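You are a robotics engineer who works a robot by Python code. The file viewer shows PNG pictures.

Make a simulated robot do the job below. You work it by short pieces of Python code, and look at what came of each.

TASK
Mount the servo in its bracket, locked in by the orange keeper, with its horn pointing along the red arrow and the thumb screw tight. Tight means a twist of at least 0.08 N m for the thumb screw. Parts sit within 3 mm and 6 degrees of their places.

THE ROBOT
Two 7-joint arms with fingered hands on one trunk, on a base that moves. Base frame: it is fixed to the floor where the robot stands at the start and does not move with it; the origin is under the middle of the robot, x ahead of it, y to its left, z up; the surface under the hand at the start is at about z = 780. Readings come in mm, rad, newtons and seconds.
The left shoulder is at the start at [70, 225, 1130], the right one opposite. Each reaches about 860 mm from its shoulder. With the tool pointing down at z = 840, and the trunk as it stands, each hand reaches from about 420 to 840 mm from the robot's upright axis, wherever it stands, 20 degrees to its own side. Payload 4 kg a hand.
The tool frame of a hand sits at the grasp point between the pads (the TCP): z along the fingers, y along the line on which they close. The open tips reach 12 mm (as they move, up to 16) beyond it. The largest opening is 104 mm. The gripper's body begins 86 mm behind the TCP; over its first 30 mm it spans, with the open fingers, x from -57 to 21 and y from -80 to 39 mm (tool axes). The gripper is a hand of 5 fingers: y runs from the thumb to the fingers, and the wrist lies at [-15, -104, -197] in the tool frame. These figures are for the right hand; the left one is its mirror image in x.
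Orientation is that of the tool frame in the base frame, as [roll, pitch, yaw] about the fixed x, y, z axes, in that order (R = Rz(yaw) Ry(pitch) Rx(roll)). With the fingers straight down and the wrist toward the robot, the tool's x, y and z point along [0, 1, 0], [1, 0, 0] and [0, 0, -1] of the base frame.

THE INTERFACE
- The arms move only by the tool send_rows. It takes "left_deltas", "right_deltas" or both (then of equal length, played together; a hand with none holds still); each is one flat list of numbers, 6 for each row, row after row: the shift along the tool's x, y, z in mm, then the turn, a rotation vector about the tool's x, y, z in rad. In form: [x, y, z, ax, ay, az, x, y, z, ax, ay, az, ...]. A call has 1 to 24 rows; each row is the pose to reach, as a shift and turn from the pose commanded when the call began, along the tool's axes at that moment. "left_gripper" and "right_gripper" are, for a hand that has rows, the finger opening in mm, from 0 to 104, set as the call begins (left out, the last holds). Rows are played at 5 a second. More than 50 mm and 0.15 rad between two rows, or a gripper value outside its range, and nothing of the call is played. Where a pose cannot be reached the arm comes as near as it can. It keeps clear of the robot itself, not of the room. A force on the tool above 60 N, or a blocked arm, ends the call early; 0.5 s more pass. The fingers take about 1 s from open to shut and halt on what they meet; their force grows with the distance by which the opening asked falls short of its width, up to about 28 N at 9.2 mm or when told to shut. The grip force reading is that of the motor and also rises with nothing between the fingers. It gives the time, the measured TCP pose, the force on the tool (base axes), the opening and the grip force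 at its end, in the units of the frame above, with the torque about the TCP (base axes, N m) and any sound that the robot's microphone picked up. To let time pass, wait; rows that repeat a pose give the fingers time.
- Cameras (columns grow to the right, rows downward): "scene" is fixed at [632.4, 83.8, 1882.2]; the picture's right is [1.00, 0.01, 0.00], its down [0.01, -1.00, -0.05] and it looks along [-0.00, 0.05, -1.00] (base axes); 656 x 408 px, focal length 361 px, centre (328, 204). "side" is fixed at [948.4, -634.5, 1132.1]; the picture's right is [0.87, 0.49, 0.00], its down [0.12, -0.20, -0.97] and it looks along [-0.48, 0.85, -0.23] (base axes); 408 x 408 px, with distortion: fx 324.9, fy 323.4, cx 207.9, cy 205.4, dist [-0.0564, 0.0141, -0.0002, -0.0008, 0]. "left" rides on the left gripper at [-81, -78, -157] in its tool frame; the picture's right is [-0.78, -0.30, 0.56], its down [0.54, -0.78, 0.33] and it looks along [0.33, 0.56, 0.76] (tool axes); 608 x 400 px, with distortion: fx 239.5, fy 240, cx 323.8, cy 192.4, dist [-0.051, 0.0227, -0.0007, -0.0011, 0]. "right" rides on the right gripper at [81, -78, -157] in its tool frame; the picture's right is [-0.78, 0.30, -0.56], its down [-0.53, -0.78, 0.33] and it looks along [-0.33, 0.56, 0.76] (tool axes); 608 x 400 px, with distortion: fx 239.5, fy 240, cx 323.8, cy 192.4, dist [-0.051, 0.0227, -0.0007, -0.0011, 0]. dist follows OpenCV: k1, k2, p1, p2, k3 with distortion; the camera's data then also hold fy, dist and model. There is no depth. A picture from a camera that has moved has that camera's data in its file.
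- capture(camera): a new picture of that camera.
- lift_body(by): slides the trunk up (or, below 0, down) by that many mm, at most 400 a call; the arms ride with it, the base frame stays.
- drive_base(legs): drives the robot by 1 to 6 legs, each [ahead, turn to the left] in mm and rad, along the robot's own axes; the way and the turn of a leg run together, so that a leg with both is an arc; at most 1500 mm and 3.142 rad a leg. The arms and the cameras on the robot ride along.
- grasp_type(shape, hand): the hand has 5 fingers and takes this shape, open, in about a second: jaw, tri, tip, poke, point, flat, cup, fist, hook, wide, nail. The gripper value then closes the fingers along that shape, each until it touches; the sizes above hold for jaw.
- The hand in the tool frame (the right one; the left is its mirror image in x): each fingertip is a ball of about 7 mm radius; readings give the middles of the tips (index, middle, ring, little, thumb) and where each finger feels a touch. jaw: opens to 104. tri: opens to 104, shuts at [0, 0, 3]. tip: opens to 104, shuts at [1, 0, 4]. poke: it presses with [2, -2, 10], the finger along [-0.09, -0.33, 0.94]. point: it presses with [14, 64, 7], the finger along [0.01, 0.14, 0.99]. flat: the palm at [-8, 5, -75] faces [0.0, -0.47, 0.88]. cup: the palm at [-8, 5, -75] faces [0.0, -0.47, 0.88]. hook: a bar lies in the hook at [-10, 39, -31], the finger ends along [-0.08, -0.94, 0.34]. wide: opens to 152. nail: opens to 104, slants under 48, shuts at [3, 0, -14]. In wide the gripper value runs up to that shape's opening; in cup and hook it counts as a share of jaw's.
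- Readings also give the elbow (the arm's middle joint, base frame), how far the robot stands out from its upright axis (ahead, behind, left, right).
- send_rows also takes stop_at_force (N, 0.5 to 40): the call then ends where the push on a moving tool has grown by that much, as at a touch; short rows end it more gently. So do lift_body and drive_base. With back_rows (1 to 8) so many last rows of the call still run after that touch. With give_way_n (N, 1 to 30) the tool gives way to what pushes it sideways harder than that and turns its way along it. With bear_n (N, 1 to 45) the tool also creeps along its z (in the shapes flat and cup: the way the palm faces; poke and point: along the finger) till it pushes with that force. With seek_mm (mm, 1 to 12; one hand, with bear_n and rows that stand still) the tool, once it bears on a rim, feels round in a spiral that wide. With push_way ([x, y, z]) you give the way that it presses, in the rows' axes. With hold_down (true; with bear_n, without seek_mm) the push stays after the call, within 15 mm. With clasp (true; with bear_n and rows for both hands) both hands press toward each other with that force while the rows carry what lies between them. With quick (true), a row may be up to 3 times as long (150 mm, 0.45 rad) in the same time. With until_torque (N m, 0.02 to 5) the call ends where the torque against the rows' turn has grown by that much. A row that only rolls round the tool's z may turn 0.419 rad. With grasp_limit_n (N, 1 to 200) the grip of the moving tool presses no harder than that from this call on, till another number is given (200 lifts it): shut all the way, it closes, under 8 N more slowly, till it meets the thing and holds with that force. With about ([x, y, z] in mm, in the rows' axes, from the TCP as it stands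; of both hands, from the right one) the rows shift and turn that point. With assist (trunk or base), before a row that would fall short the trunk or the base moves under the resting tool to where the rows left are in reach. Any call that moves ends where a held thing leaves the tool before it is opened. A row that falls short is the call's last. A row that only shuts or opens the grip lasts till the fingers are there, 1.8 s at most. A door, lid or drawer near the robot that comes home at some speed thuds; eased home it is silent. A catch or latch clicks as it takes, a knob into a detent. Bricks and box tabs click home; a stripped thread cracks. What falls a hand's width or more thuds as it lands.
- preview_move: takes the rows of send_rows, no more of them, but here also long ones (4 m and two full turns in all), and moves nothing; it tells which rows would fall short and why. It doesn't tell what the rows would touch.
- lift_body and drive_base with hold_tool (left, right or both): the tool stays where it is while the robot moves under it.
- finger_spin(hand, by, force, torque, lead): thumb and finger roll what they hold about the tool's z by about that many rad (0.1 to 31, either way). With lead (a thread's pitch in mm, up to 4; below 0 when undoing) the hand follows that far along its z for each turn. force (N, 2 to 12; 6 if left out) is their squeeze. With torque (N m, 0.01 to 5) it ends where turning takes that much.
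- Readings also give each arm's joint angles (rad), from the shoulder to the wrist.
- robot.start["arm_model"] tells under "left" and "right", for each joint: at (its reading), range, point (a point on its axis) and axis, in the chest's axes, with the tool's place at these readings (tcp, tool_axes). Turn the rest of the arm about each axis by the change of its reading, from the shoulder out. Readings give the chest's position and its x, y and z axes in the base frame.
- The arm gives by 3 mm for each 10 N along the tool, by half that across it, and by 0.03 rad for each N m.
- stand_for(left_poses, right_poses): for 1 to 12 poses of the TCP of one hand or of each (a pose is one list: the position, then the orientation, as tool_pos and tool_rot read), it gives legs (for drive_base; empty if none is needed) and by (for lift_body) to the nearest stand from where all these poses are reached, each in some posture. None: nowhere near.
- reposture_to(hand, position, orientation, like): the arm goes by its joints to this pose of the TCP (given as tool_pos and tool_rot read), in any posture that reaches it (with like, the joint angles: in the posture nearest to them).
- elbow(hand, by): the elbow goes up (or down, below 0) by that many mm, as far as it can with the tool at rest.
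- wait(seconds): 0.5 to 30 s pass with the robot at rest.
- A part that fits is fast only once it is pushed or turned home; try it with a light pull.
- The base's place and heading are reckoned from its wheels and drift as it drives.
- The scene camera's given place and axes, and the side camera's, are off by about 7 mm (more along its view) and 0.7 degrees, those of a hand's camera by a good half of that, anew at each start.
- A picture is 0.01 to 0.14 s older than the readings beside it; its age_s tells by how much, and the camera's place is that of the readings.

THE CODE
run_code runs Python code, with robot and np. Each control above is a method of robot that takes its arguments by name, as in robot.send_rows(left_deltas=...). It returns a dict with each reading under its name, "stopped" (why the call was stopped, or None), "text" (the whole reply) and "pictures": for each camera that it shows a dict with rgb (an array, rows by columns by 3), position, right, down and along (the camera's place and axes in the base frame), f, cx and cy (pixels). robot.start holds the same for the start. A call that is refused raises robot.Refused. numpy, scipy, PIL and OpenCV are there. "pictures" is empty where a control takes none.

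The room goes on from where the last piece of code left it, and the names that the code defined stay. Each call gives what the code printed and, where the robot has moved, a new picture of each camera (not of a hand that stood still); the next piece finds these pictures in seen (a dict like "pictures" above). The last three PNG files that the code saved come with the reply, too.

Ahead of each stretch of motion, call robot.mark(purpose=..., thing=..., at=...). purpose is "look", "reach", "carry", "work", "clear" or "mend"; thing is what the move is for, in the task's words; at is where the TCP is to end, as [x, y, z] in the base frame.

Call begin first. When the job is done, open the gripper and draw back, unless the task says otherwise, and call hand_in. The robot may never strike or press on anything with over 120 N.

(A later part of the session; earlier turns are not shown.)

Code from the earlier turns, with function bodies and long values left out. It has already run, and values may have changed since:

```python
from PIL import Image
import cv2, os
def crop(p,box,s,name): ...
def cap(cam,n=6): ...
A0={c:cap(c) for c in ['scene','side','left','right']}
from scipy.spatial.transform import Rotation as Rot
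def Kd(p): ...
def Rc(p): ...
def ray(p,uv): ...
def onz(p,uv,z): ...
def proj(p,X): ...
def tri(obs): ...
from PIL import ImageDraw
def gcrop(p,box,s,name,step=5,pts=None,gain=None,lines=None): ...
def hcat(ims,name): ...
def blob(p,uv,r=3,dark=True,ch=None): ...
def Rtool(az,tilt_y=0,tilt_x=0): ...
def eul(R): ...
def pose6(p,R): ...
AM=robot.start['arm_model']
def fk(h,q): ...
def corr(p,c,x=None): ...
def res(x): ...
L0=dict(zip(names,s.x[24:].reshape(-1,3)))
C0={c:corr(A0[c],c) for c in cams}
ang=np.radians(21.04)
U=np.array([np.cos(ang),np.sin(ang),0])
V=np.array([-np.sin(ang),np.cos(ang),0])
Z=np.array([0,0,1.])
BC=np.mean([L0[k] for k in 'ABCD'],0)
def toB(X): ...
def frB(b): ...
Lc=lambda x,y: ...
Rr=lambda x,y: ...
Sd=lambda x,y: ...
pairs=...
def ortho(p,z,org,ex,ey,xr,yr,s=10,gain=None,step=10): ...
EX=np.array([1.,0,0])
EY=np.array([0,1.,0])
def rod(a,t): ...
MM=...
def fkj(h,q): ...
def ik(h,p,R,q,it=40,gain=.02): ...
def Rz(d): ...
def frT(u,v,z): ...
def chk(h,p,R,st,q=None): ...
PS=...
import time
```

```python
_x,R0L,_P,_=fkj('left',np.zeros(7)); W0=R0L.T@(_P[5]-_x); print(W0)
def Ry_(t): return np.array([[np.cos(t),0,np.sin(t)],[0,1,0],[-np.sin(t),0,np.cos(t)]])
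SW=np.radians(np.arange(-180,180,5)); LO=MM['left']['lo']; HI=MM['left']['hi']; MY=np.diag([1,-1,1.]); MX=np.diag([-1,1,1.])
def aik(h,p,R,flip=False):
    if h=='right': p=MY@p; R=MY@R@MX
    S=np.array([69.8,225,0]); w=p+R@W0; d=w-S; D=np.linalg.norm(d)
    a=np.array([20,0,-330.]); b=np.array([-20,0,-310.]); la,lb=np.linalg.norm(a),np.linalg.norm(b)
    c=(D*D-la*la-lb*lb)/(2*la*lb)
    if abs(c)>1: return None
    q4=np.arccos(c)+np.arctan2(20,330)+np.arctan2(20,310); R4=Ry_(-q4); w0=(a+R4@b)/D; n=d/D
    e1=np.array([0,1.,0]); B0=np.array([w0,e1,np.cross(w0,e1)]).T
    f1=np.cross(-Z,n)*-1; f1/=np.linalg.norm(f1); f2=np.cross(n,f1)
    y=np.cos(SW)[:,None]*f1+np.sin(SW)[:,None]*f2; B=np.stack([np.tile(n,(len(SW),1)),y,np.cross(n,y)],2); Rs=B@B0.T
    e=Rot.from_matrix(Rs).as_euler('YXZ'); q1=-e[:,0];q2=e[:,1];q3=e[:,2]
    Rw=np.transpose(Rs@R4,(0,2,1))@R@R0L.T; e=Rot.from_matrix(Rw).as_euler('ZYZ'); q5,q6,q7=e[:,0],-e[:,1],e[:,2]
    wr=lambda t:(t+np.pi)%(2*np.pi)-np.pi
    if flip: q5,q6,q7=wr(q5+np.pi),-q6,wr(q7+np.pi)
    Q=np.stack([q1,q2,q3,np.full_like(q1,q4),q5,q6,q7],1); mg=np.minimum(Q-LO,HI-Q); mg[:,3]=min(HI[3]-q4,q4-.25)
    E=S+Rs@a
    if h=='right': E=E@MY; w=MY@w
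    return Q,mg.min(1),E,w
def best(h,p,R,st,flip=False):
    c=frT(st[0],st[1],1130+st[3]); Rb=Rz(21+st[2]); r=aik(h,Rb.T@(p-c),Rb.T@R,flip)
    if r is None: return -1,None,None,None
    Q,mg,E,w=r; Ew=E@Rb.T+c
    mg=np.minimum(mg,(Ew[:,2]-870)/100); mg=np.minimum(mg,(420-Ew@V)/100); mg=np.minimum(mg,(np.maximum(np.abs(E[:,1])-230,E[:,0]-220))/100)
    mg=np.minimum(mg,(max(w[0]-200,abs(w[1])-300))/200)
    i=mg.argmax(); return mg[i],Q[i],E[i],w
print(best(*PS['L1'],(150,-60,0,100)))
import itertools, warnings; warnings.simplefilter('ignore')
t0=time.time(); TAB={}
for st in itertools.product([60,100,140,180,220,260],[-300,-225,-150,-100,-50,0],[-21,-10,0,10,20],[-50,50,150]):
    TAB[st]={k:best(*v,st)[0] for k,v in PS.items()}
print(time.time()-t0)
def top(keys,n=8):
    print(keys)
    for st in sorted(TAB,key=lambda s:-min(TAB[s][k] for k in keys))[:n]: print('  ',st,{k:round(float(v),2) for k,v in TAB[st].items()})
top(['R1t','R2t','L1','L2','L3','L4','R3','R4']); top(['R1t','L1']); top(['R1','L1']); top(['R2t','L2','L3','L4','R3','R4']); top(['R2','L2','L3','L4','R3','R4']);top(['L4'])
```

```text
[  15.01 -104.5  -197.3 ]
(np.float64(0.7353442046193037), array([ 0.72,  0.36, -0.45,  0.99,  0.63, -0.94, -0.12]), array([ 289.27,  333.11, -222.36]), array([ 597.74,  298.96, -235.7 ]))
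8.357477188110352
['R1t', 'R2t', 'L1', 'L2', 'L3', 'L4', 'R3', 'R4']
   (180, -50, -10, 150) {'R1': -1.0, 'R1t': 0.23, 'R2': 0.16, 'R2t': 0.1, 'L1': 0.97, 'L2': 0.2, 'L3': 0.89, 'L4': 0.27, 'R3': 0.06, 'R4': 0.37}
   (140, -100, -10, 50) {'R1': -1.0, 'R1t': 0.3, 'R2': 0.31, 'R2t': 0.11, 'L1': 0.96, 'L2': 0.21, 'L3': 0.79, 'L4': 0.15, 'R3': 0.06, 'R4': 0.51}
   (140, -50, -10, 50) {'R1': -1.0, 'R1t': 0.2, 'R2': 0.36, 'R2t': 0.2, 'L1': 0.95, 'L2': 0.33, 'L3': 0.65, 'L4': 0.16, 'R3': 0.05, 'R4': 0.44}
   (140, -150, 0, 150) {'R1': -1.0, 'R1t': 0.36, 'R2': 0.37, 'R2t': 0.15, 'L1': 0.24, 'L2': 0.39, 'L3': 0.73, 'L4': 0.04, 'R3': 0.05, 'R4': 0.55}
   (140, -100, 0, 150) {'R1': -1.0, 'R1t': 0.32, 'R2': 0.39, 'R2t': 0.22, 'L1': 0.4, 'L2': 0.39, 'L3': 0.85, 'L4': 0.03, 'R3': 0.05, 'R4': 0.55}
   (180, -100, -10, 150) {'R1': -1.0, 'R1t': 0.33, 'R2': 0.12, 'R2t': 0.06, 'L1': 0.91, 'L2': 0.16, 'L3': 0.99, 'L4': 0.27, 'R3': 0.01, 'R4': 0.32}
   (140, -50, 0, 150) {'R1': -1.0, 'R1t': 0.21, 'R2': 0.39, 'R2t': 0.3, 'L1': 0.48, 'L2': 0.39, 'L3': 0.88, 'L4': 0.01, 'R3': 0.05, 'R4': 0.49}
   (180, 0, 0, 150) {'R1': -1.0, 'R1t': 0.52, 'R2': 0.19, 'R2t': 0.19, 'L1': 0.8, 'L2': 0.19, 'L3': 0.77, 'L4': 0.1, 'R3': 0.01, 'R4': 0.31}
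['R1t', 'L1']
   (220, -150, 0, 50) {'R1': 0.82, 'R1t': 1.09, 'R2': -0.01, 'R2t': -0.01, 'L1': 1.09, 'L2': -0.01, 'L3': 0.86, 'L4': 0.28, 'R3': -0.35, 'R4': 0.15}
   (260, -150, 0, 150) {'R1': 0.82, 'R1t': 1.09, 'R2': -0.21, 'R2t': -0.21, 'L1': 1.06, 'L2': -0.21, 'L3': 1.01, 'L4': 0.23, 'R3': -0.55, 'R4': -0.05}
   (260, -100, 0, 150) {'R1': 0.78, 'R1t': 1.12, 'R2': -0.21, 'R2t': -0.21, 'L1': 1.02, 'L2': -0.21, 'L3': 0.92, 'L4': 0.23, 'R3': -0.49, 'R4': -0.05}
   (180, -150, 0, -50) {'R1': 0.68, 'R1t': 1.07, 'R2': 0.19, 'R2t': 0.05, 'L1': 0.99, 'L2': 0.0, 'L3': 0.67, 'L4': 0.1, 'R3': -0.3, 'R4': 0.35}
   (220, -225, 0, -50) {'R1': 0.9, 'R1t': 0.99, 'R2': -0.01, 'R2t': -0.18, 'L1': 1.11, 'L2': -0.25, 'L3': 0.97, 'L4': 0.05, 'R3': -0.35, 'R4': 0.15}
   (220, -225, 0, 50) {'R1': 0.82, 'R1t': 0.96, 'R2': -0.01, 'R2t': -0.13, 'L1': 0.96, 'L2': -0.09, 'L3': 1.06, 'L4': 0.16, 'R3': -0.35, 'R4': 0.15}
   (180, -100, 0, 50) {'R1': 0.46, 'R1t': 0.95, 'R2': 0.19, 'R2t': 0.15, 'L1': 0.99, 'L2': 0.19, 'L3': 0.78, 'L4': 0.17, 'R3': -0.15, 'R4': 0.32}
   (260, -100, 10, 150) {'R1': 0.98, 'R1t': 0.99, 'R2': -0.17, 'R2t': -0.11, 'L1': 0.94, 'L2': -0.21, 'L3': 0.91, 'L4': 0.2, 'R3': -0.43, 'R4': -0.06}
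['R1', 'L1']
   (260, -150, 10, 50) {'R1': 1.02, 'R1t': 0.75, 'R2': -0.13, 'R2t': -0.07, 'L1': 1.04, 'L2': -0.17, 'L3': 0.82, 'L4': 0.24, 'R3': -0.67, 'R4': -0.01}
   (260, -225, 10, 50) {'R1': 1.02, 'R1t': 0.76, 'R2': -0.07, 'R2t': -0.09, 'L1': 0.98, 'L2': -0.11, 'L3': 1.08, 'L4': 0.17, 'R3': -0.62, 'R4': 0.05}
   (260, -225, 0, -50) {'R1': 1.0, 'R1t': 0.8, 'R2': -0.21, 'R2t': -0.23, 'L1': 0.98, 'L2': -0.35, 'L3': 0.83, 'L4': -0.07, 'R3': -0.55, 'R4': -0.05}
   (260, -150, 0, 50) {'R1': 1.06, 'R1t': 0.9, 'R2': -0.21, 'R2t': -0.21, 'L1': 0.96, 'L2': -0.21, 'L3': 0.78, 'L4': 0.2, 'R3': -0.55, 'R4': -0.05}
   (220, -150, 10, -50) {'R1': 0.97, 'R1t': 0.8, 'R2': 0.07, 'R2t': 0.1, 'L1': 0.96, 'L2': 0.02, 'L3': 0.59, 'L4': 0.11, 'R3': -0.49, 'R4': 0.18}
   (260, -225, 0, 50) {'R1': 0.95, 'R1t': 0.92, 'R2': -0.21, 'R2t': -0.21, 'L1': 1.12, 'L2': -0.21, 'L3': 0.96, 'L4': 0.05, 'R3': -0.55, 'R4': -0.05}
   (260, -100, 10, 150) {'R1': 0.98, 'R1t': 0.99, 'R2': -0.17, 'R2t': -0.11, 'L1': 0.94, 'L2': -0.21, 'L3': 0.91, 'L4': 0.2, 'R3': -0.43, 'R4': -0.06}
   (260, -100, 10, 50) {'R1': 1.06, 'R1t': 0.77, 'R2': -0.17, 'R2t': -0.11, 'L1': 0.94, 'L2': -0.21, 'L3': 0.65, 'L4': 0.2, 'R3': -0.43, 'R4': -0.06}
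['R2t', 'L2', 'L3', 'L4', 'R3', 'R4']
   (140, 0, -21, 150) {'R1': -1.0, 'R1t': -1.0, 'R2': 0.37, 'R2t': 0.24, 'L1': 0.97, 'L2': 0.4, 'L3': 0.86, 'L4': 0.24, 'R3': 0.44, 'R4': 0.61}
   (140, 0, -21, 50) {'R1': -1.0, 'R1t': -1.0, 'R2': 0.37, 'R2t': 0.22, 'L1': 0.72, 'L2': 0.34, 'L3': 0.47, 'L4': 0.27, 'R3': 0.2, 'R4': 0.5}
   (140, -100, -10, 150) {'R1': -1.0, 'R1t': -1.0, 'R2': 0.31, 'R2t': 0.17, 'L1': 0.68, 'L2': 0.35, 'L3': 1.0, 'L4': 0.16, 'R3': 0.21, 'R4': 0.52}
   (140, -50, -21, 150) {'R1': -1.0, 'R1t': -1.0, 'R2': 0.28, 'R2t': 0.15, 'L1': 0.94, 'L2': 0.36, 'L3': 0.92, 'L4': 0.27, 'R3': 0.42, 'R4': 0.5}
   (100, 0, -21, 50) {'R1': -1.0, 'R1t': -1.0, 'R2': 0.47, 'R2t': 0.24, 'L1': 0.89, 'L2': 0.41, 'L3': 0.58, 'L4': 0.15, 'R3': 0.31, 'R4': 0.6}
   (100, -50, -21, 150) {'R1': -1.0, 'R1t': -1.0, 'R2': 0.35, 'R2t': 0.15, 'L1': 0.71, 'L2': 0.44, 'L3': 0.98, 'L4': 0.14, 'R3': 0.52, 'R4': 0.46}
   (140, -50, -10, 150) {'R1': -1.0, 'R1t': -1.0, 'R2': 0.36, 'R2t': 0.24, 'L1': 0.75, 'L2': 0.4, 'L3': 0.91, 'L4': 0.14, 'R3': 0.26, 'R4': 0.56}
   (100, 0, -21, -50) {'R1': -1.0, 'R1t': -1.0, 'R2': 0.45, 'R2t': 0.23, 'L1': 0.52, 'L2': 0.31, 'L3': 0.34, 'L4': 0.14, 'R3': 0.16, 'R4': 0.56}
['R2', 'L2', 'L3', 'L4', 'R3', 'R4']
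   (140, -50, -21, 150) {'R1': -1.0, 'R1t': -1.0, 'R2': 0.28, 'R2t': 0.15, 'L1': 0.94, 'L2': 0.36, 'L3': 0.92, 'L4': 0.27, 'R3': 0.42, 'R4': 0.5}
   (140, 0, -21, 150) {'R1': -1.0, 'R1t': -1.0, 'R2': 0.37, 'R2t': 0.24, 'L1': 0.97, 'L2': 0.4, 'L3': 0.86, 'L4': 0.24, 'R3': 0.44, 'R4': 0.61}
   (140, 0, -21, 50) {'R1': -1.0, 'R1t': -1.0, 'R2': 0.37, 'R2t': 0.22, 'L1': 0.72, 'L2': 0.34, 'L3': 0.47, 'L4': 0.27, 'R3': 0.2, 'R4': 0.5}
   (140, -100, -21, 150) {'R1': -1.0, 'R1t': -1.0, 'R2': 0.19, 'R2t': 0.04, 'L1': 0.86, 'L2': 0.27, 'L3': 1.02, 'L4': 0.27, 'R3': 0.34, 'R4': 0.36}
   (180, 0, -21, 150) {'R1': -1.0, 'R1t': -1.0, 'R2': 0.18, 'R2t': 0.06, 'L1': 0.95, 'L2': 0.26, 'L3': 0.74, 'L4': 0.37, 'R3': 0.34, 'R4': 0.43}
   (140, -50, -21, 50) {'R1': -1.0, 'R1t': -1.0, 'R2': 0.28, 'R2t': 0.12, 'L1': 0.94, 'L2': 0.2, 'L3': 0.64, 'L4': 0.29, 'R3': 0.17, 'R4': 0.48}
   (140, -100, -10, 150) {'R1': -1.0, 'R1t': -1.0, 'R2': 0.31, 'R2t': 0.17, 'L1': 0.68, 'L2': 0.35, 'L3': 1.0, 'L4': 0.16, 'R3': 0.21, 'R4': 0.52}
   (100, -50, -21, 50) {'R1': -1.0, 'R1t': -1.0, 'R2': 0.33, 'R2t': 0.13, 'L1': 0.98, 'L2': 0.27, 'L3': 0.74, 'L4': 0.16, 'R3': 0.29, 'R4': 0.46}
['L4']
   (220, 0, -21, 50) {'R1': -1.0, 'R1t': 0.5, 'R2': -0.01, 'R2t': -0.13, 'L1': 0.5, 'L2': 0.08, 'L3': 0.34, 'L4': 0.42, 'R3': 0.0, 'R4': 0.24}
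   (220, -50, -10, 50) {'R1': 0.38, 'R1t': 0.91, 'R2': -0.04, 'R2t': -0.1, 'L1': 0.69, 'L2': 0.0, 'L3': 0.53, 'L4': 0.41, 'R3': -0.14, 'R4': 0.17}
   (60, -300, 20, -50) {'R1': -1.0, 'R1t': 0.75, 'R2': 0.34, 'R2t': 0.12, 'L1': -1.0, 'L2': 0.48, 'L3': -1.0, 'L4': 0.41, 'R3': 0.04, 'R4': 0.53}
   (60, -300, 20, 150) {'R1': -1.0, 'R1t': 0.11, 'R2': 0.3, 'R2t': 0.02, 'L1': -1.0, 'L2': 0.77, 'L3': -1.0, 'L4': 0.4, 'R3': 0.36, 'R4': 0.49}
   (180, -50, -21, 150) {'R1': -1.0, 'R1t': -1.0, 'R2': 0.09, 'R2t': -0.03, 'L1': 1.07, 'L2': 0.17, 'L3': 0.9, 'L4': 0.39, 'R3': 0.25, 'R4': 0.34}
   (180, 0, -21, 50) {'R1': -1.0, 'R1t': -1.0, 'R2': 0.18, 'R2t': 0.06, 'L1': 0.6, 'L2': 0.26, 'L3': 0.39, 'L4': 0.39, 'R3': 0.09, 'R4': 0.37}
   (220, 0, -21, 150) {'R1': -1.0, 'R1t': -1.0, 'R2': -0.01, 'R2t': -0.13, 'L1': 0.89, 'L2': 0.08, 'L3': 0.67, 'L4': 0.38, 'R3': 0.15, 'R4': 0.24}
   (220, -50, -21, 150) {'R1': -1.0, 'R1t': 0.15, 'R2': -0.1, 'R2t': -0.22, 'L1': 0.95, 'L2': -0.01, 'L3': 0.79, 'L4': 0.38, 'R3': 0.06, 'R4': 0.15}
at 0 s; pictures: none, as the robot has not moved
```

```python
PS2={'R1a':('right',np.array([903,23,817.]),Rtool(93.5,-10)),'R1b':('right',np.array([903,23,817.]),Rtool(93.5,-15)),'R1c':('right',np.array([903,23,817.]),Rtool(93.5,-20)),
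'R2a':('right',frB([8.4,22,842]),Rtool(21,-10)),'R2b':('right',frB([8.4,22,842]),Rtool(21,-15)),'R2c':('right',frB([8.4,22,842]),Rtool(21,-20)),
'L1':PS['L1'],'L2':PS['L2'],'L3':PS['L3'],'L4':PS['L4'],'R3':('right',np.array([474.6,-58,808]),Rtool(100)),'R4':('right',frB([8.4,32,862]),Rtool(80))}
TAB={}
for st in itertools.product([120,140,160,180],[-125,-100,-75,-50,-25],[-15,-10,-5,0,5],[0,50,100]):
    TAB[st]={k:best(*v,st)[0] for k,v in PS2.items()}
rest=['L1','L2','L3','L4','R3','R4']
top(['R1a','R2a']+rest,5);top(['R1b','R2b']+rest,5);top(['R1c','R2c']+rest,5)
def emu(p,R,st):
    c=frT(st[0],st[1],st[3]); Rb=Rz(21+st[2]); return Rb.T@(p-c)+np.array([-1.1,.6,0]),Rb.T@R
st=(160,-60,-7,50)
for k,(h,p,R) in PS2.items():
    r=robot.stand_for(**{h+'_poses':[pose6(*emu(p,R,st))]}); print(k,r['legs'],r['by'],best(h,p,R,st))
```

```text
['R1a', 'R2a', 'L1', 'L2', 'L3', 'L4', 'R3', 'R4']
   (180, -25, -5, 100) {'R1a': 0.3, 'R1b': 0.48, 'R1c': 0.62, 'R2a': 0.17, 'R2b': 0.17, 'R2c': 0.16, 'L1': 0.89, 'L2': 0.21, 'L3': 0.76, 'L4': 0.21, 'R3': 0.22, 'R4': 0.35}
   (180, -50, -5, 100) {'R1a': 0.37, 'R1b': 0.54, 'R1c': 0.66, 'R2a': 0.16, 'R2b': 0.16, 'R2c': 0.15, 'L1': 0.96, 'L2': 0.2, 'L3': 0.8, 'L4': 0.22, 'R3': 0.21, 'R4': 0.39}
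   (160, -100, -5, 100) {'R1a': 0.2, 'R1b': 0.41, 'R1c': 0.56, 'R2a': 0.24, 'R2b': 0.19, 'R2c': 0.14, 'L1': 0.86, 'L2': 0.28, 'L3': 0.88, 'L4': 0.16, 'R3': 0.24, 'R4': 0.54}
   (160, -125, -5, 100) {'R1a': 0.24, 'R1b': 0.44, 'R1c': 0.58, 'R2a': 0.21, 'R2b': 0.16, 'R2c': 0.11, 'L1': 0.82, 'L2': 0.26, 'L3': 0.95, 'L4': 0.16, 'R3': 0.24, 'R4': 0.59}
   (180, -50, 0, 100) {'R1a': 0.56, 'R1b': 0.68, 'R1c': 0.79, 'R2a': 0.19, 'R2b': 0.19, 'R2c': 0.19, 'L1': 0.91, 'L2': 0.19, 'L3': 0.78, 'L4': 0.16, 'R3': 0.17, 'R4': 0.33}
['R1b', 'R2b', 'L1', 'L2', 'L3', 'L4', 'R3', 'R4']
   (160, -25, -10, 50) {'R1a': -1.0, 'R1b': 0.2, 'R1c': 0.42, 'R2a': 0.25, 'R2b': 0.24, 'R2c': 0.22, 'L1': 0.8, 'L2': 0.32, 'L3': 0.52, 'L4': 0.23, 'R3': 0.2, 'R4': 0.39}
   (160, -50, -10, 50) {'R1a': -1.0, 'R1b': 0.28, 'R1c': 0.47, 'R2a': 0.23, 'R2b': 0.21, 'R2c': 0.17, 'L1': 0.89, 'L2': 0.3, 'L3': 0.61, 'L4': 0.23, 'R3': 0.18, 'R4': 0.43}
   (160, -75, -10, 50) {'R1a': 0.01, 'R1b': 0.34, 'R1c': 0.51, 'R2a': 0.21, 'R2b': 0.18, 'R2c': 0.12, 'L1': 0.96, 'L2': 0.23, 'L3': 0.68, 'L4': 0.23, 'R3': 0.17, 'R4': 0.48}
   (180, -25, -5, 100) {'R1a': 0.3, 'R1b': 0.48, 'R1c': 0.62, 'R2a': 0.17, 'R2b': 0.17, 'R2c': 0.16, 'L1': 0.89, 'L2': 0.21, 'L3': 0.76, 'L4': 0.21, 'R3': 0.22, 'R4': 0.35}
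   (160, -100, -5, 100) {'R1a': 0.2, 'R1b': 0.41, 'R1c': 0.56, 'R2a': 0.24, 'R2b': 0.19, 'R2c': 0.14, 'L1': 0.86, 'L2': 0.28, 'L3': 0.88, 'L4': 0.16, 'R3': 0.24, 'R4': 0.54}
['R1c', 'R2c', 'L1', 'L2', 'L3', 'L4', 'R3', 'R4']
   (160, -25, -10, 50) {'R1a': -1.0, 'R1b': 0.2, 'R1c': 0.42, 'R2a': 0.25, 'R2b': 0.24, 'R2c': 0.22, 'L1': 0.8, 'L2': 0.32, 'L3': 0.52, 'L4': 0.23, 'R3': 0.2, 'R4': 0.39}
   (160, -50, -10, 100) {'R1a': -1.0, 'R1b': -1.0, 'R1c': 0.27, 'R2a': 0.23, 'R2b': 0.21, 'R2c': 0.19, 'L1': 1.01, 'L2': 0.3, 'L3': 0.79, 'L4': 0.22, 'R3': 0.3, 'R4': 0.51}
   (160, -25, -10, 100) {'R1a': -1.0, 'R1b': -1.0, 'R1c': 0.19, 'R2a': 0.25, 'R2b': 0.24, 'R2c': 0.22, 'L1': 0.94, 'L2': 0.32, 'L3': 0.76, 'L4': 0.21, 'R3': 0.32, 'R4': 0.47}
   (160, -25, -15, 0) {'R1a': -1.0, 'R1b': -0.03, 'R1c': 0.33, 'R2a': 0.22, 'R2b': 0.2, 'R2c': 0.17, 'L1': 0.58, 'L2': 0.24, 'L3': 0.27, 'L4': 0.26, 'R3': 0.17, 'R4': 0.41}
   (160, -50, -10, 50) {'R1a': -1.0, 'R1b': 0.28, 'R1c': 0.47, 'R2a': 0.23, 'R2b': 0.21, 'R2c': 0.17, 'L1': 0.89, 'L2': 0.3, 'L3': 0.61, 'L4': 0.23, 'R3': 0.18, 'R4': 0.43}
R1a [[150.0, 0.0]] 0.0 (np.float64(0.23966801931708182), array([ 1.46, -0.13,  2.29,  0.49, -1.47, -1.15, -2.02]), array([ 395.42, -196.74,  -49.7 ]), array([ 677.4 , -255.4 , -166.09]))
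R1b [[150.0, 0.0]] 0.0 (np.float64(0.44973702176546815), array([ 0.95,  0.07, -0.06,  0.7 ,  0.7 , -1.33, -1.54]), array([ 350.07, -245.87, -174.1 ]), array([ 660.6 , -252.29, -168.54]))
R1c [[75.0, 0.0]] -100.0 (np.float64(0.5957017316184057), array([ 0.9 ,  0.2 , -0.38,  0.85,  0.97, -1.2 , -1.44]), array([ 335.74, -283.99, -187.34]), array([ 644.07, -249.23, -172.47]))
R2a [] 0.0 (np.float64(0.24379858959850195), array([ 1.42, -0.09, -1.94,  1.98,  0.77, -1.74,  1.98]), array([ 392.07, -176.85,  -55.88]), array([ 248.76,   85.25, -141.09]))
R2b [] 0.0 (np.float64(0.2333864571083214), array([ 1.48, -0.17, -1.98,  1.93,  0.87, -1.74,  1.98]), array([ 390.1 , -151.88,  -36.92]), array([ 246.68,  102.21, -143.54]))
R2c [] 0.0 (np.float64(0.18404443006150212), array([ 1.47, -0.22, -1.98,  1.87,  0.9 , -1.8 ,  1.93]), array([ 385.72, -135.94,  -39.53]), array([ 244.63,  118.9 , -147.47]))
L1 [] -100.0 (np.float64(0.9362206849551151), array([ 0.6 ,  0.61, -0.41,  1.31,  0.7 , -1.07,  0.06]), array([ 240.36,  408.49, -215.73]), array([ 546.93,  368.35, -185.7 ]))
L2 [] 0.0 (np.float64(0.29370248178393527), array([ 1.49,  0.17, -2.04,  2.21,  0.71, -1.67,  2.3 ]), array([396.22, 262.15, -37.01]), array([ 258.74,    4.41, -142.7 ]))
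L3 [] 0.0 (np.float64(0.667433994759848), array([ 0.26,  0.7 , -0.12,  1.61,  1.1 , -1.25, -0.64]), array([ 153.71,  435.38, -240.83]), array([ 459.46,  412.99, -190.7 ]))
L4 [] 0.0 (np.float64(0.19423132615326066), array([ 1.56,  0.17, -2.  ,  1.94,  1.61, -1.78, -2.81]), array([397.85, 264.4 , -11.5 ]), array([ 351.46,  -16.97, -134.7 ]))
R3 [] 0.0 (np.float64(0.1476410610343506), array([-0.17,  0.53, -0.24,  2.37,  1.01, -1.56, -0.81]), array([  41.1 , -388.78, -285.75]), array([ 288.01, -236.45, -174.7 ]))
R4 [] 0.0 (np.float64(0.41090625620568444), array([ 0.62,  0.24, -1.09,  2.1 ,  0.61, -1.45,  0.23]), array([ 266.4 , -284.97, -258.94]), array([ 324.84,  -12.99, -120.7 ]))
at 0 s; pictures: scene, side
```

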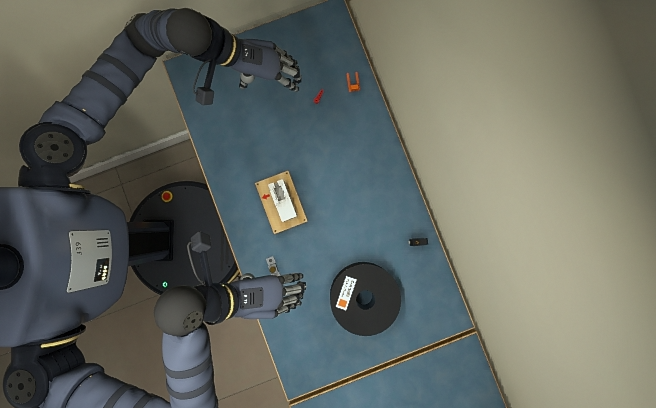

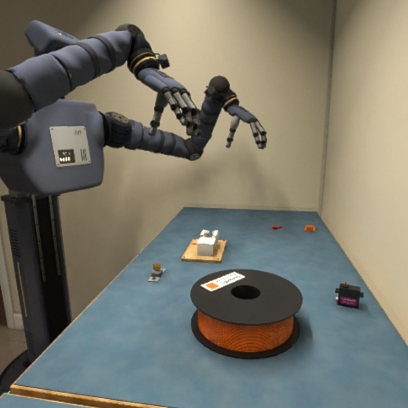

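```python
def best(h,p,R,st,flip=False,q7min=-2.3):
    c=frT(st[0],st[1],1130+st[3]); Rb=Rz(21+st[2]); r=aik(h,Rb.T@(p-c),Rb.T@R,flip)
    if r is None: return -1,None,None,None
    Q,mg,E,w=r; Ew=E@Rb.T+c
    mg=np.minimum(mg,(Ew[:,2]-870)/100); mg=np.minimum(mg,(420-Ew@V)/100); mg=np.minimum(mg,(np.maximum(np.abs(E[:,1])-190,E[:,0]-220))/100)
    mg=np.minimum(mg,(max(w[0]-180,abs(w[1])-300,-w[2]-150)-0)/200); mg=np.minimum(mg,Q[:,3]-.6); mg=np.where(Q[:,6]<q7min,-1,mg)
    i=mg.argmax(); return mg[i],Q[i],E[i],w
PS2['R1']=PS['R1'];PS2['R2']=PS['R2']
TAB={}
for st in itertools.product([160,190,220,250],[-200,-150,-100,-50],[-10,0,10,20],[-50,0,150,220,290]):
    TAB[st]={k:best(*v,st)[0] for k,v in PS2.items()}
for sfx in ['','a','b']:
    out=[]
    for b in {s[:3] for s in TAB}:
        lo=max((min(TAB[b+(l,)][k] for k in ['R1'+sfx,'L1']),l) for l in [-50,0])
        hi=max((min(TAB[b+(l,)][k] for k in ['R2'+sfx,'L2','L3','L4','R3','R4']),l) for l in [150,220,290])
        out.append((min(lo[0],hi[0]),b,lo,hi))
    print(sfx)
    for o in sorted(out,reverse=True)[:6]: print('  ',o[1],np.array(o[2]),np.array(o[3]),{k:round(float(v),2) for k,v in TAB[o[1]+(o[3][1],)].items() if k[:2] not in('R1','L1')})
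```

```text
(250, -150, 0) [  0.73 -50.  ] [  0.17 290.  ] {'R2a': 0.18, 'R2b': 0.13, 'R2c': 0.05, 'L2': 0.7, 'L3': 0.29, 'L4': 0.17, 'R3': 0.71, 'R4': 0.59, 'R2': 0.28}
   (250, -150, -10) [  0.54 -50.  ] [  0.16 290.  ] {'R2a': 0.06, 'R2b': 0.0, 'R2c': -0.08, 'L2': 0.65, 'L3': 0.41, 'L4': 0.16, 'R3': 0.76, 'R4': 0.42, 'R2': 0.18}
   (220, -150, -10) [  0.33 -50.  ] [  0.15 290.  ] {'R2a': 0.08, 'R2b': 0.01, 'R2c': -0.06, 'L2': 0.67, 'L3': 0.28, 'L4': 0.15, 'R3': 0.8, 'R4': 0.43, 'R2': 0.2}
   (220, -150, 0) [  0.6 -50. ] [  0.13 290.  ] {'R2a': 0.2, 'R2b': 0.14, 'R2c': 0.08, 'L2': 0.74, 'L3': 0.13, 'L4': 0.16, 'R3': 0.74, 'R4': 0.58, 'R2': 0.31}
   (250, -200, 0) [  0.77 -50.  ] [  0.1 290. ] {'R2a': 0.01, 'R2b': -0.06, 'R2c': -0.14, 'L2': 0.64, 'L3': 0.1, 'L4': 0.26, 'R3': 0.74, 'R4': 0.41, 'R2': 0.14}
   (250, -200, 10) [  0.79 -50.  ] [  0.1 220. ] {'R2a': 0.17, 'R2b': 0.13, 'R2c': 0.09, 'L2': 0.45, 'L3': 0.34, 'L4': 0.1, 'R3': 0.43, 'R4': 0.58, 'R2': 0.26}
a
   (250, -150, 0) [0.87 0.  ] [  0.17 290.  ] {'R2a': 0.18, 'R2b': 0.13, 'R2c': 0.05, 'L2': 0.7, 'L3': 0.29, 'L4': 0.17, 'R3': 0.71, 'R4': 0.59, 'R2': 0.28}
   (220, -150, 0) [  0.8 -50. ] [  0.13 290.  ] {'R2a': 0.2, 'R2b': 0.14, 'R2c': 0.08, 'L2': 0.74, 'L3': 0.13, 'L4': 0.16, 'R3': 0.74, 'R4': 0.58, 'R2': 0.31}
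   (250, -200, 10) [  0.79 -50.  ] [  0.1 220. ] {'R2a': 0.17, 'R2b': 0.13, 'R2c': 0.09, 'L2': 0.45, 'L3': 0.34, 'L4': 0.1, 'R3': 0.43, 'R4': 0.58, 'R2': 0.26}
   (190, -200, 0) [  0.63 -50.  ] [  0.09 220.  ] {'R2a': 0.11, 'R2b': 0.05, 'R2c': -0.01, 'L2': 0.47, 'L3': 0.19, 'L4': 0.09, 'R3': 0.56, 'R4': 0.45, 'R2': 0.23}
   (250, -150, 10) [0.82 0.  ] [  0.09 290.  ] {'R2a': 0.3, 'R2b': 0.24, 'R2c': 0.19, 'L2': 0.76, 'L3': 0.09, 'L4': 0.13, 'R3': 0.67, 'R4': 0.7, 'R2': 0.37}
   (220, -200, 10) [  0.63 -50.  ] [  0.09 220.  ] {'R2a': 0.21, 'R2b': 0.17, 'R2c': 0.12, 'L2': 0.49, 'L3': 0.16, 'L4': 0.09, 'R3': 0.46, 'R4': 0.59, 'R2': 0.31}
b
   (250, -150, 0) [0.87 0.  ] [  0.13 290.  ] {'R2a': 0.18, 'R2b': 0.13, 'R2c': 0.05, 'L2': 0.7, 'L3': 0.29, 'L4': 0.17, 'R3': 0.71, 'R4': 0.59, 'R2': 0.28}
   (220, -150, 0) [0.83 0.  ] [  0.13 290.  ] {'R2a': 0.2, 'R2b': 0.14, 'R2c': 0.08, 'L2': 0.74, 'L3': 0.13, 'L4': 0.16, 'R3': 0.74, 'R4': 0.58, 'R2': 0.31}
   (250, -200, 10) [0.73 0.  ] [  0.1 220. ] {'R2a': 0.17, 'R2b': 0.13, 'R2c': 0.09, 'L2': 0.45, 'L3': 0.34, 'L4': 0.1, 'R3': 0.43, 'R4': 0.58, 'R2': 0.26}
   (250, -150, 10) [0.78 0.  ] [  0.09 290.  ] {'R2a': 0.3, 'R2b': 0.24, 'R2c': 0.19, 'L2': 0.76, 'L3': 0.09, 'L4': 0.13, 'R3': 0.67, 'R4': 0.7, 'R2': 0.37}
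   (220, -200, 10) [  0.63 -50.  ] [  0.09 220.  ] {'R2a': 0.21, 'R2b': 0.17, 'R2c': 0.12, 'L2': 0.49, 'L3': 0.16, 'L4': 0.09, 'R3': 0.46, 'R4': 0.59, 'R2': 0.31}
   (250, -50, 20) [0.68 0.  ] [  0.08 290.  ] {'R2a': 0.55, 'R2b': 0.51, 'R2c': 0.4, 'L2': 0.29, 'L3': 0.08, 'L4': 0.09, 'R3': 0.7, 'R4': 0.56, 'R2': 0.68}
at 0 s; pictures: none, as the robot has not moved
```

```python
for b in [(229,-75,-3),(229,-75,3),(215,-110,0),(230,-110,3)]:
    print(b,{k:round(float(best(*PS2[k],b+(0,))[0]),2) for k in ['R1b','L1']})
    for l in [100,150,200,250]:
        print('   ',l,{k:round(float(best(*PS2[k],b+(l,))[0]),2) for k in ['R2b','L2','L3','L4','R3','R4']},round(best(*PS2['L4'],b+(l,),q7min=-3)[0],2),round(best(*PS2['L4'],b+(l,),flip=True)[0],2))
st=(225,-90,0,0)
for k in ['R1b','L1']:
    h,p,R=PS2[k]; r=robot.stand_for(**{h+'_poses':[pose6(*emu(p,R,st))]}); print(k,r['legs'],r['by'],best(h,p,R,st))
pp,RR=emu(np.array([825,5,950.]),Rtool(93.5,-15),st); print(pp)
mg,qT,E,w=best('right',np.array([825,5,950.]),Rtool(93.5,-15),st); print(mg,qT,E,w)
q0=np.array(robot.start['right_joint angles'])
for t in np.linspace(0,1,11):
    x,R,P,J=fkj('right',q0+(qT-q0)*t); print(round(t,1),x+[0,0,1130],'wr',P[5]+[0,0,1130],'el',P[3]+[0,0,1130],'cam',x+R@[81,-78,-157]+[0,0,1130])
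```

```text
(229, -75, -3) {'R1b': 0.78, 'L1': 0.57}
    100 {'R2b': 0.15, 'L2': 0.21, 'L3': 0.8, 'L4': -0.37, 'R3': 0.08, 'R4': 0.29} 0.36 0.39
    150 {'R2b': 0.17, 'L2': 0.41, 'L3': 0.91, 'L4': -0.31, 'R3': 0.24, 'R4': 0.37} 0.34 0.36
    200 {'R2b': 0.21, 'L2': 0.55, 'L3': 0.81, 'L4': -0.18, 'R3': 0.4, 'R4': 0.53} 0.29 0.34
    250 {'R2b': 0.27, 'L2': 0.63, 'L3': 0.61, 'L4': -0.06, 'R3': 0.58, 'R4': 0.68} 0.24 0.35
(229, -75, 3) {'R1b': 0.89, 'L1': 0.6}
    100 {'R2b': 0.18, 'L2': 0.21, 'L3': 0.78, 'L4': -0.42, 'R3': 0.05, 'R4': 0.23} 0.28 0.31
    150 {'R2b': 0.2, 'L2': 0.46, 'L3': 0.88, 'L4': -0.33, 'R3': 0.21, 'R4': 0.34} 0.26 0.32
    200 {'R2b': 0.26, 'L2': 0.55, 'L3': 0.73, 'L4': -0.2, 'R3': 0.38, 'R4': 0.47} 0.23 0.33
    250 {'R2b': 0.33, 'L2': 0.61, 'L3': 0.53, 'L4': -0.06, 'R3': 0.56, 'R4': 0.62} 0.18 0.33
(215, -110, 0) {'R1b': 0.79, 'L1': 0.78}
    100 {'R2b': 0.13, 'L2': 0.21, 'L3': 0.86, 'L4': -0.36, 'R3': 0.08, 'R4': 0.37} 0.28 0.38
    150 {'R2b': 0.17, 'L2': 0.37, 'L3': 0.82, 'L4': -0.24, 'R3': 0.24, 'R4': 0.43} 0.26 0.36
    200 {'R2b': 0.2, 'L2': 0.51, 'L3': 0.65, 'L4': -0.12, 'R3': 0.4, 'R4': 0.6} 0.24 0.35
    250 {'R2b': 0.27, 'L2': 0.67, 'L3': 0.45, 'L4': -0.02, 'R3': 0.58, 'R4': 0.72} 0.18 0.36
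(230, -110, 3) {'R1b': 0.92, 'L1': 0.76}
    100 {'R2b': 0.13, 'L2': 0.21, 'L3': 0.86, 'L4': -0.36, 'R3': 0.04, 'R4': 0.31} 0.29 0.38
    150 {'R2b': 0.15, 'L2': 0.38, 'L3': 0.84, 'L4': -0.25, 'R3': 0.2, 'R4': 0.35} 0.28 0.35
    200 {'R2b': 0.19, 'L2': 0.52, 'L3': 0.67, 'L4': -0.13, 'R3': 0.37, 'R4': 0.54} 0.23 0.34
    250 {'R2b': 0.25, 'L2': 0.67, 'L3': 0.47, 'L4': -0.01, 'R3': 0.55, 'R4': 0.69} 0.19 0.34
R1b [] 0.0 (np.float64(0.8285718548102411), array([ 0.83,  0.66, -0.71,  1.43,  1.28, -1.17, -0.94]), array([ 276.95, -418.13, -170.56]), array([ 559.91, -300.96, -118.54]))
L1 [] 0.0 (np.float64(0.7019133640872508), array([ 0.66,  0.74, -0.59,  1.56,  0.81, -1.14,  0.19]), array([ 237.23,  439.97, -187.23]), array([ 522.72,  328.91, -135.7 ]))
[ 545.83 -200.54  950.  ]
0.6581219156216669 [ 0.97  0.87 -0.71  1.86  1.4  -1.34 -0.59] [ 261.7  -468.89 -113.99] [ 480.64 -289.81   14.46]
0.0 [ 516.43  -37.55 1124.96] wr [ 411.89  -52.44 1322.2 ] el [ 380.39 -326.87 1180.02] cam [ 438.46   43.55 1281.92]
0.1 [ 467.18   30.29 1115.17] wr [ 428.66  -76.09 1308.18] el [ 377.53 -342.9  1157.45] cam [ 434.62   31.14 1305.52]
0.2 [ 416.16   77.4  1159.03] wr [ 443.54 -100.11 1292.42] el [ 372.23 -358.63 1135.56] cam [ 452.12   -0.61 1331.99]
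0.3 [ 398.39   89.03 1241.26] wr [ 456.32 -124.38 1275.23] el [ 364.6  -374.04 1114.65] cam [ 491.09  -47.45 1341.64]
0.4 [ 432.75   61.66 1324.83] wr [ 466.84 -148.77 1256.95] el [ 354.78 -389.07 1095.  ] cam [ 538.6   -99.79 1320.11]
0.5 [ 512.01    4.55 1368.72] wr [ 474.99 -173.15 1237.94] el [ 342.95 -403.68 1076.86] cam [ 575.07 -146.78 1266.68]
0.6 [ 606.03  -64.21 1347.49] wr [ 480.73 -197.36 1218.56] el [ 329.31 -417.83 1060.47] cam [ 584.27 -180.95 1195.2 ]
0.7 [ 675.91 -125.46 1262.94] wr [ 484.06 -221.29 1199.19] el [ 314.1  -431.48 1046.03] cam [ 561.23 -201.16 1127.24]
0.8 [ 691.46 -167.04 1142.62] wr [ 485.07 -244.78 1180.17] el [ 297.57 -444.59 1033.72] cam [ 513.86 -212.44 1081.87]
0.9 [ 643.68 -188.68 1026.68] wr [ 483.87 -267.71 1161.83] el [ 280.01 -457.12 1023.68] cam [ 458.1  -222.96 1067.66]
1.0 [ 546.92 -201.3   950.07] wr [ 480.66 -289.94 1144.5 ] el [ 261.71 -469.04 1016.02] cam [ 410.11 -239.96 1080.77]
at 0 s; pictures: scene, side
```

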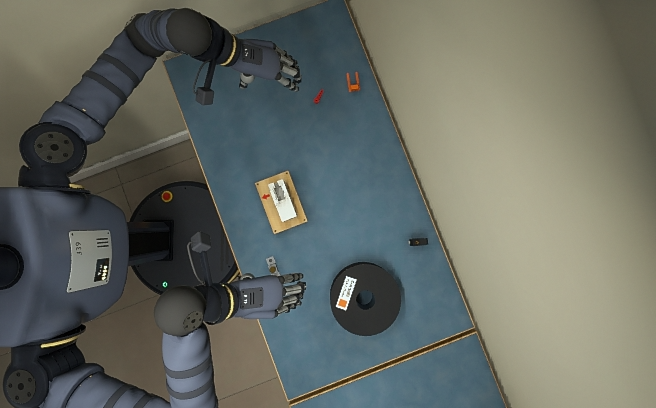

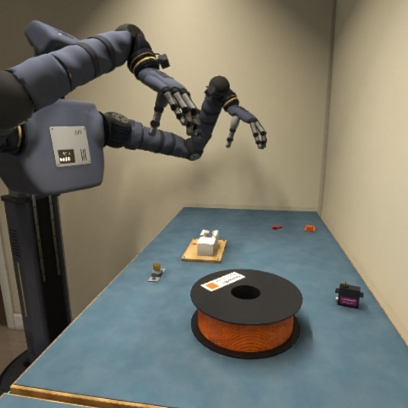

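```python
S=dict(robot.start)
def upd(r):
    S.update({k:v for k,v in r.items() if k not in('pictures',)}); return r
def cur(h): return np.array(S[h+'_tool_pos'],float),Rot.from_euler('xyz',S[h+'_tool_rot']).as_matrix()
def azof(R): return np.degrees(np.arctan2(R[1,1],R[0,1]))
def show(h):
    p,R=cur(h); print(h,'p',p,'az %.1f'%azof(R),'z',np.round(R[:,2],3).tolist(),'F',S[h+'_contact_force'],'T',S[h+'_torque'],'w',S[h+'_gripper_width'],'gf',S[h+'_gripper_force'],'\n  q',S[h+'_joint angles'],'elb',S[h+'_elbow'],'chest',S['chest position'],'stopped',S['stopped'])
def poses(h,wps,n=None,vmax=40,wmax=.12,ease=True,start=None):
    p0,R0=cur(h) if start is None else start
    P=[p0]+[np.array(w[0],float) for w in wps]; Rs=[R0]+[w[1] for w in wps]
    dP=[];dR=[]
    for i in range(len(P)-1):
        rv=Rot.from_matrix(Rs[i].T@Rs[i+1]).as_rotvec(); L=max(np.linalg.norm(P[i+1]-P[i])/vmax,np.linalg.norm(rv)/wmax,1e-3); dP.append(L); dR.append(rv)
    cum=np.r_[0,np.cumsum(dP)]
    if n is None: n=int(np.ceil(cum[-1]+(1.5 if ease else 0)))
    w=np.ones(n)
    if ease and n>=4: w[0]=.55; w[-1]=.35; w[-2]=.7
    ss=np.cumsum(w)/w.sum()*cum[-1]; out=[]
    for s_ in ss:
        i=min(np.searchsorted(cum,s_-1e-9)-1,len(dP)-1); i=max(i,0); t=(s_-cum[i])/dP[i]
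        out.append((P[i]+(P[i+1]-P[i])*t,Rs[i]@Rot.from_rotvec(dR[i]*t).as_matrix()))
    return out
def torows(h,ps,start=None):
    p0,R0=cur(h) if start is None else start
    return [float(v) for p,R in ps for v in np.r_[R0.T@(p-p0),Rot.from_matrix(R0.T@R).as_rotvec()]]
def go(h,wps,grip=None,n=None,vmax=40,wmax=.12,ease=True,hold=0,**kw):
    ps=poses(h,wps,n,vmax,wmax,ease); ps+= [ps[-1]]*hold
    a={h+'_deltas':torows(h,ps)}
    if grip is not None: a[h+'_gripper']=grip
    r=upd(robot.send_rows(**a,**kw)); show(h); return r
def pv(h,wps,**k):
    r=robot.preview_move(**{h+'_deltas':torows(h,poses(h,wps,**k))}); print(r['text'])
def mark(purpose,thing,at): robot.mark(purpose=purpose,thing=thing,at=[float(v) for v in at])
st=(229,-75,0,0)
pp,RR=emu(np.array([820,5,945.]),Rtool(93.5,-15),st)
mark('reach','servo',pp)
r=upd(robot.grasp_type(shape='tri',hand='right')); print(S['right_fingertips'])
try:
    r=upd(robot.reposture_to(hand='right',position=pp.tolist(),orientation=eul(RR),like=qT.tolist())); print(r['text'])
except robot.Refused as e: print('refused',e)
```

```text
[[8.1, 58.2, 2.9], [-9.0, 59.1, 3.8], [-25.4, -7.9, -50.3], [-35.3, -9.3, -54.5], [0.5, -59.3, 2.3]]
time_s: 6.2
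left_tool_pos: [502.0, 384.4, 1077.2]
left_tool_rot: [-3.14, 0.0, 1.571]
left_contact_force: [-0.1, -0.5, 0.5]
left_torque: [0.03, -0.02, 0.01]
left_gripper_width: 103.6
left_gripper_force: 0.0
left_shape: jaw
left_fingertips: [[-6.5, 58.2, 2.8], [10.6, 59.6, 4.4], [27.7, 59.9, -0.7], [43.1, 56.9, -18.5], [-0.6, -59.2, 3.0]]
left_joint angles: [0.948, 1.072, -0.241, 1.925, 1.148, -1.815, 0.44]
left_elbow: [212.6, 508.5, 1051.4]
right_tool_pos: [537.6, -214.6, 944.9]
right_tool_rot: [3.139, 0.262, 2.831]
right_contact_force: [0.4, 1.1, 0.3]
right_torque: [-0.02, 0.0, 0.0]
right_gripper_width: 102.0
right_gripper_force: 0.1
right_shape: tri
right_fingertips: [[8.1, 58.2, 2.9], [-9.0, 59.1, 3.8], [-25.2, -6.7, -54.4], [-36.2, -8.3, -61.2], [0.1, -60.8, 1.3]]
right_joint angles: [0.918, 0.915, -0.674, 1.888, 1.417, -1.321, -0.602]
right_elbow: [248.4, -478.7, 1011.7]
trunk travel left (down, up): [-625.0, 315.0]
robot x, y, heading: [-6.5, 0.4, -0.0]
stands out: [585.0, 270.0, 591.0, 560.0]
chest position: [-1.2, 0.3, 1131.7]
chest axes: [[1.0, 0.0, -0.0001], [0.0, 1.0, 0.0001], [0.0001, -0.0001, 1.0]]
at 6 s; pictures: scene, right, side
```

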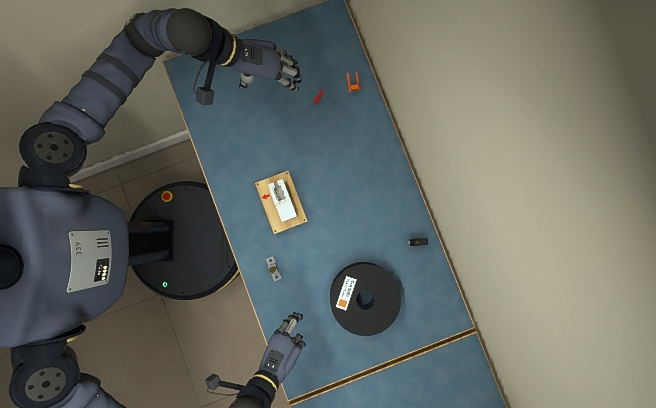

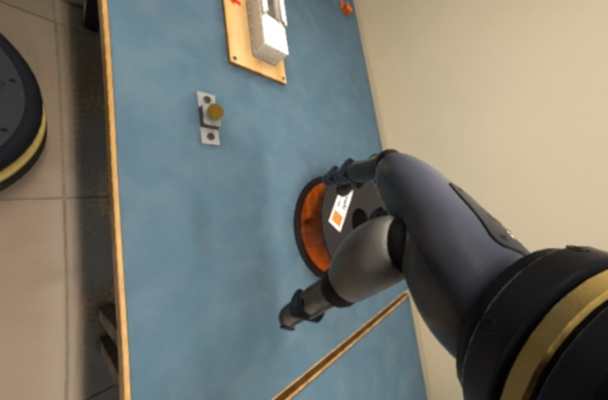

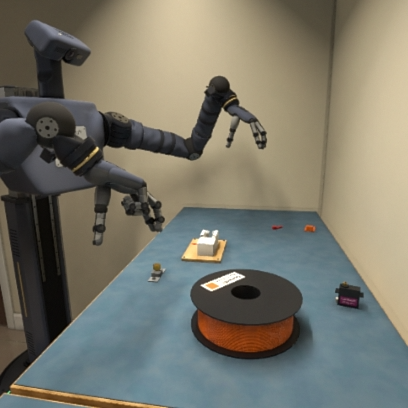

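```python
VIEWS={'s0':('scene',A0['scene'],0),'d0':('side',A0['side'],0),'l0':('left',A0['left'],0),'r0':('right',A0['right'],0)}
VIEWS['r1']=('right',cap('right'),0)
gcrop(VIEWS['r1'][1],(185,0,300,155),8,'a.png',step=10)
pl,Rl=emu(np.array([690,470,930.]),Rtool(7),st); print(pl,azof(Rl))
mark('reach','orange keeper',pl)
upd(robot.grasp_type(shape='tip',hand='left'))
r=go('left',[(pl,Rl)],grip=60); print(S['left_fingertips'],S['stands out'])
VIEWS['l1']=('left',cap('left'),0)
```

```text
[582.45 266.95 930.  ] -14.0
left p [582.1 267.6 930.7] az -13.7 z [-0.004, 0.001, -1.0] F [0.3, -0.9, -0.2] T [0.02, -0.03, 0.0] w 61.7 gf 0.1 
  q [0.826, 0.812, -0.536, 1.826, 0.915, -1.478, 0.351] elb [254.1, 457.2, 984.4] chest [-1.0, 0.3, 1131.8] stopped None
[[-0.1, 36.8, 3.5], [9.8, -3.9, -47.2], [25.2, -7.6, -54.5], [35.0, -8.4, -62.0], [-0.1, -38.1, 3.1]] [636.0, 270.0, 539.0, 560.0]
at 9 s; pictures: scene, left, side, a.png
```

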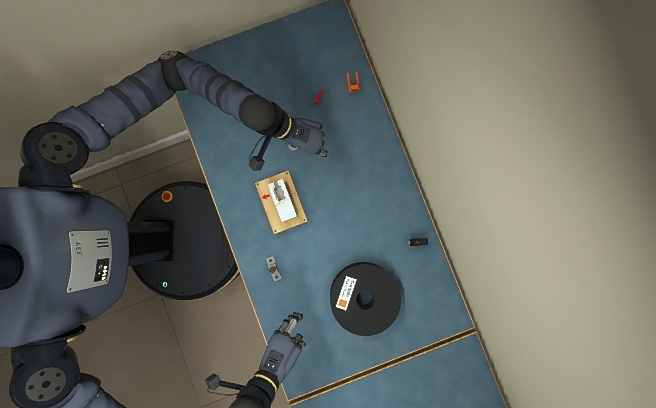

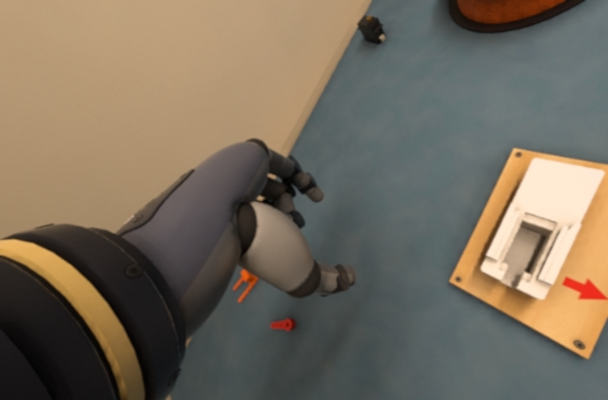

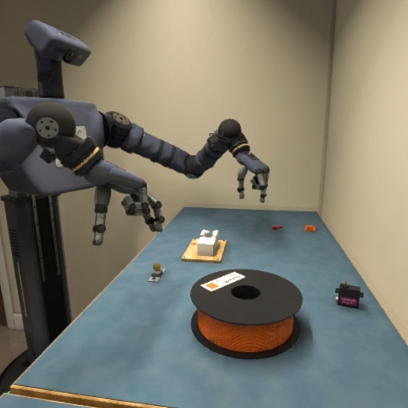

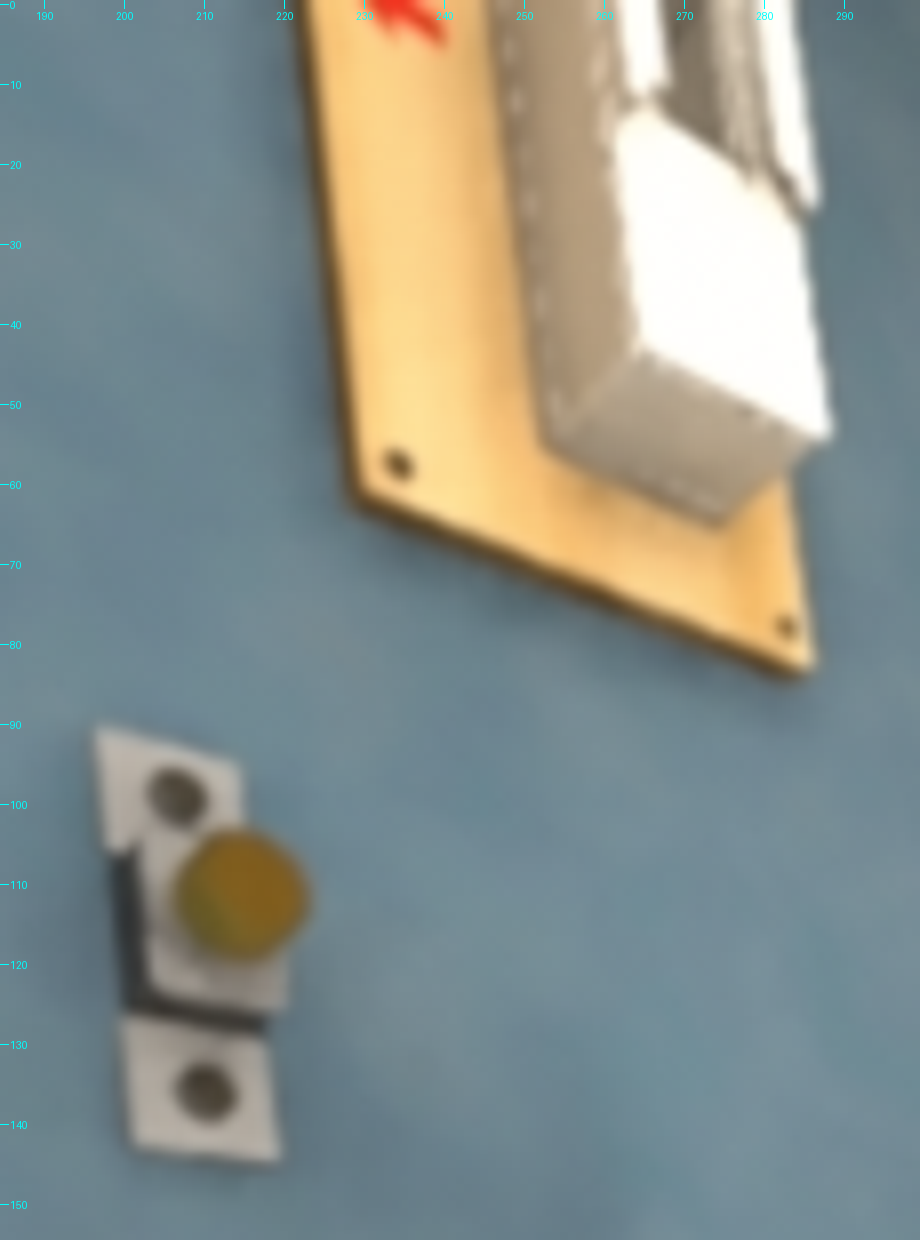

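```python
gcrop(VIEWS['l1'][1],(470,150,608,310),9,'a.png',step=10,gain=1.6)
hcat([gcrop(VIEWS['l1'][1],(350,8,395,50),14,None,gain=.6),gcrop(VIEWS['l1'][1],(262,310,305,340),14,None)],'b.png')
```

```text
at 9 s; pictures: a.png, b.png
```

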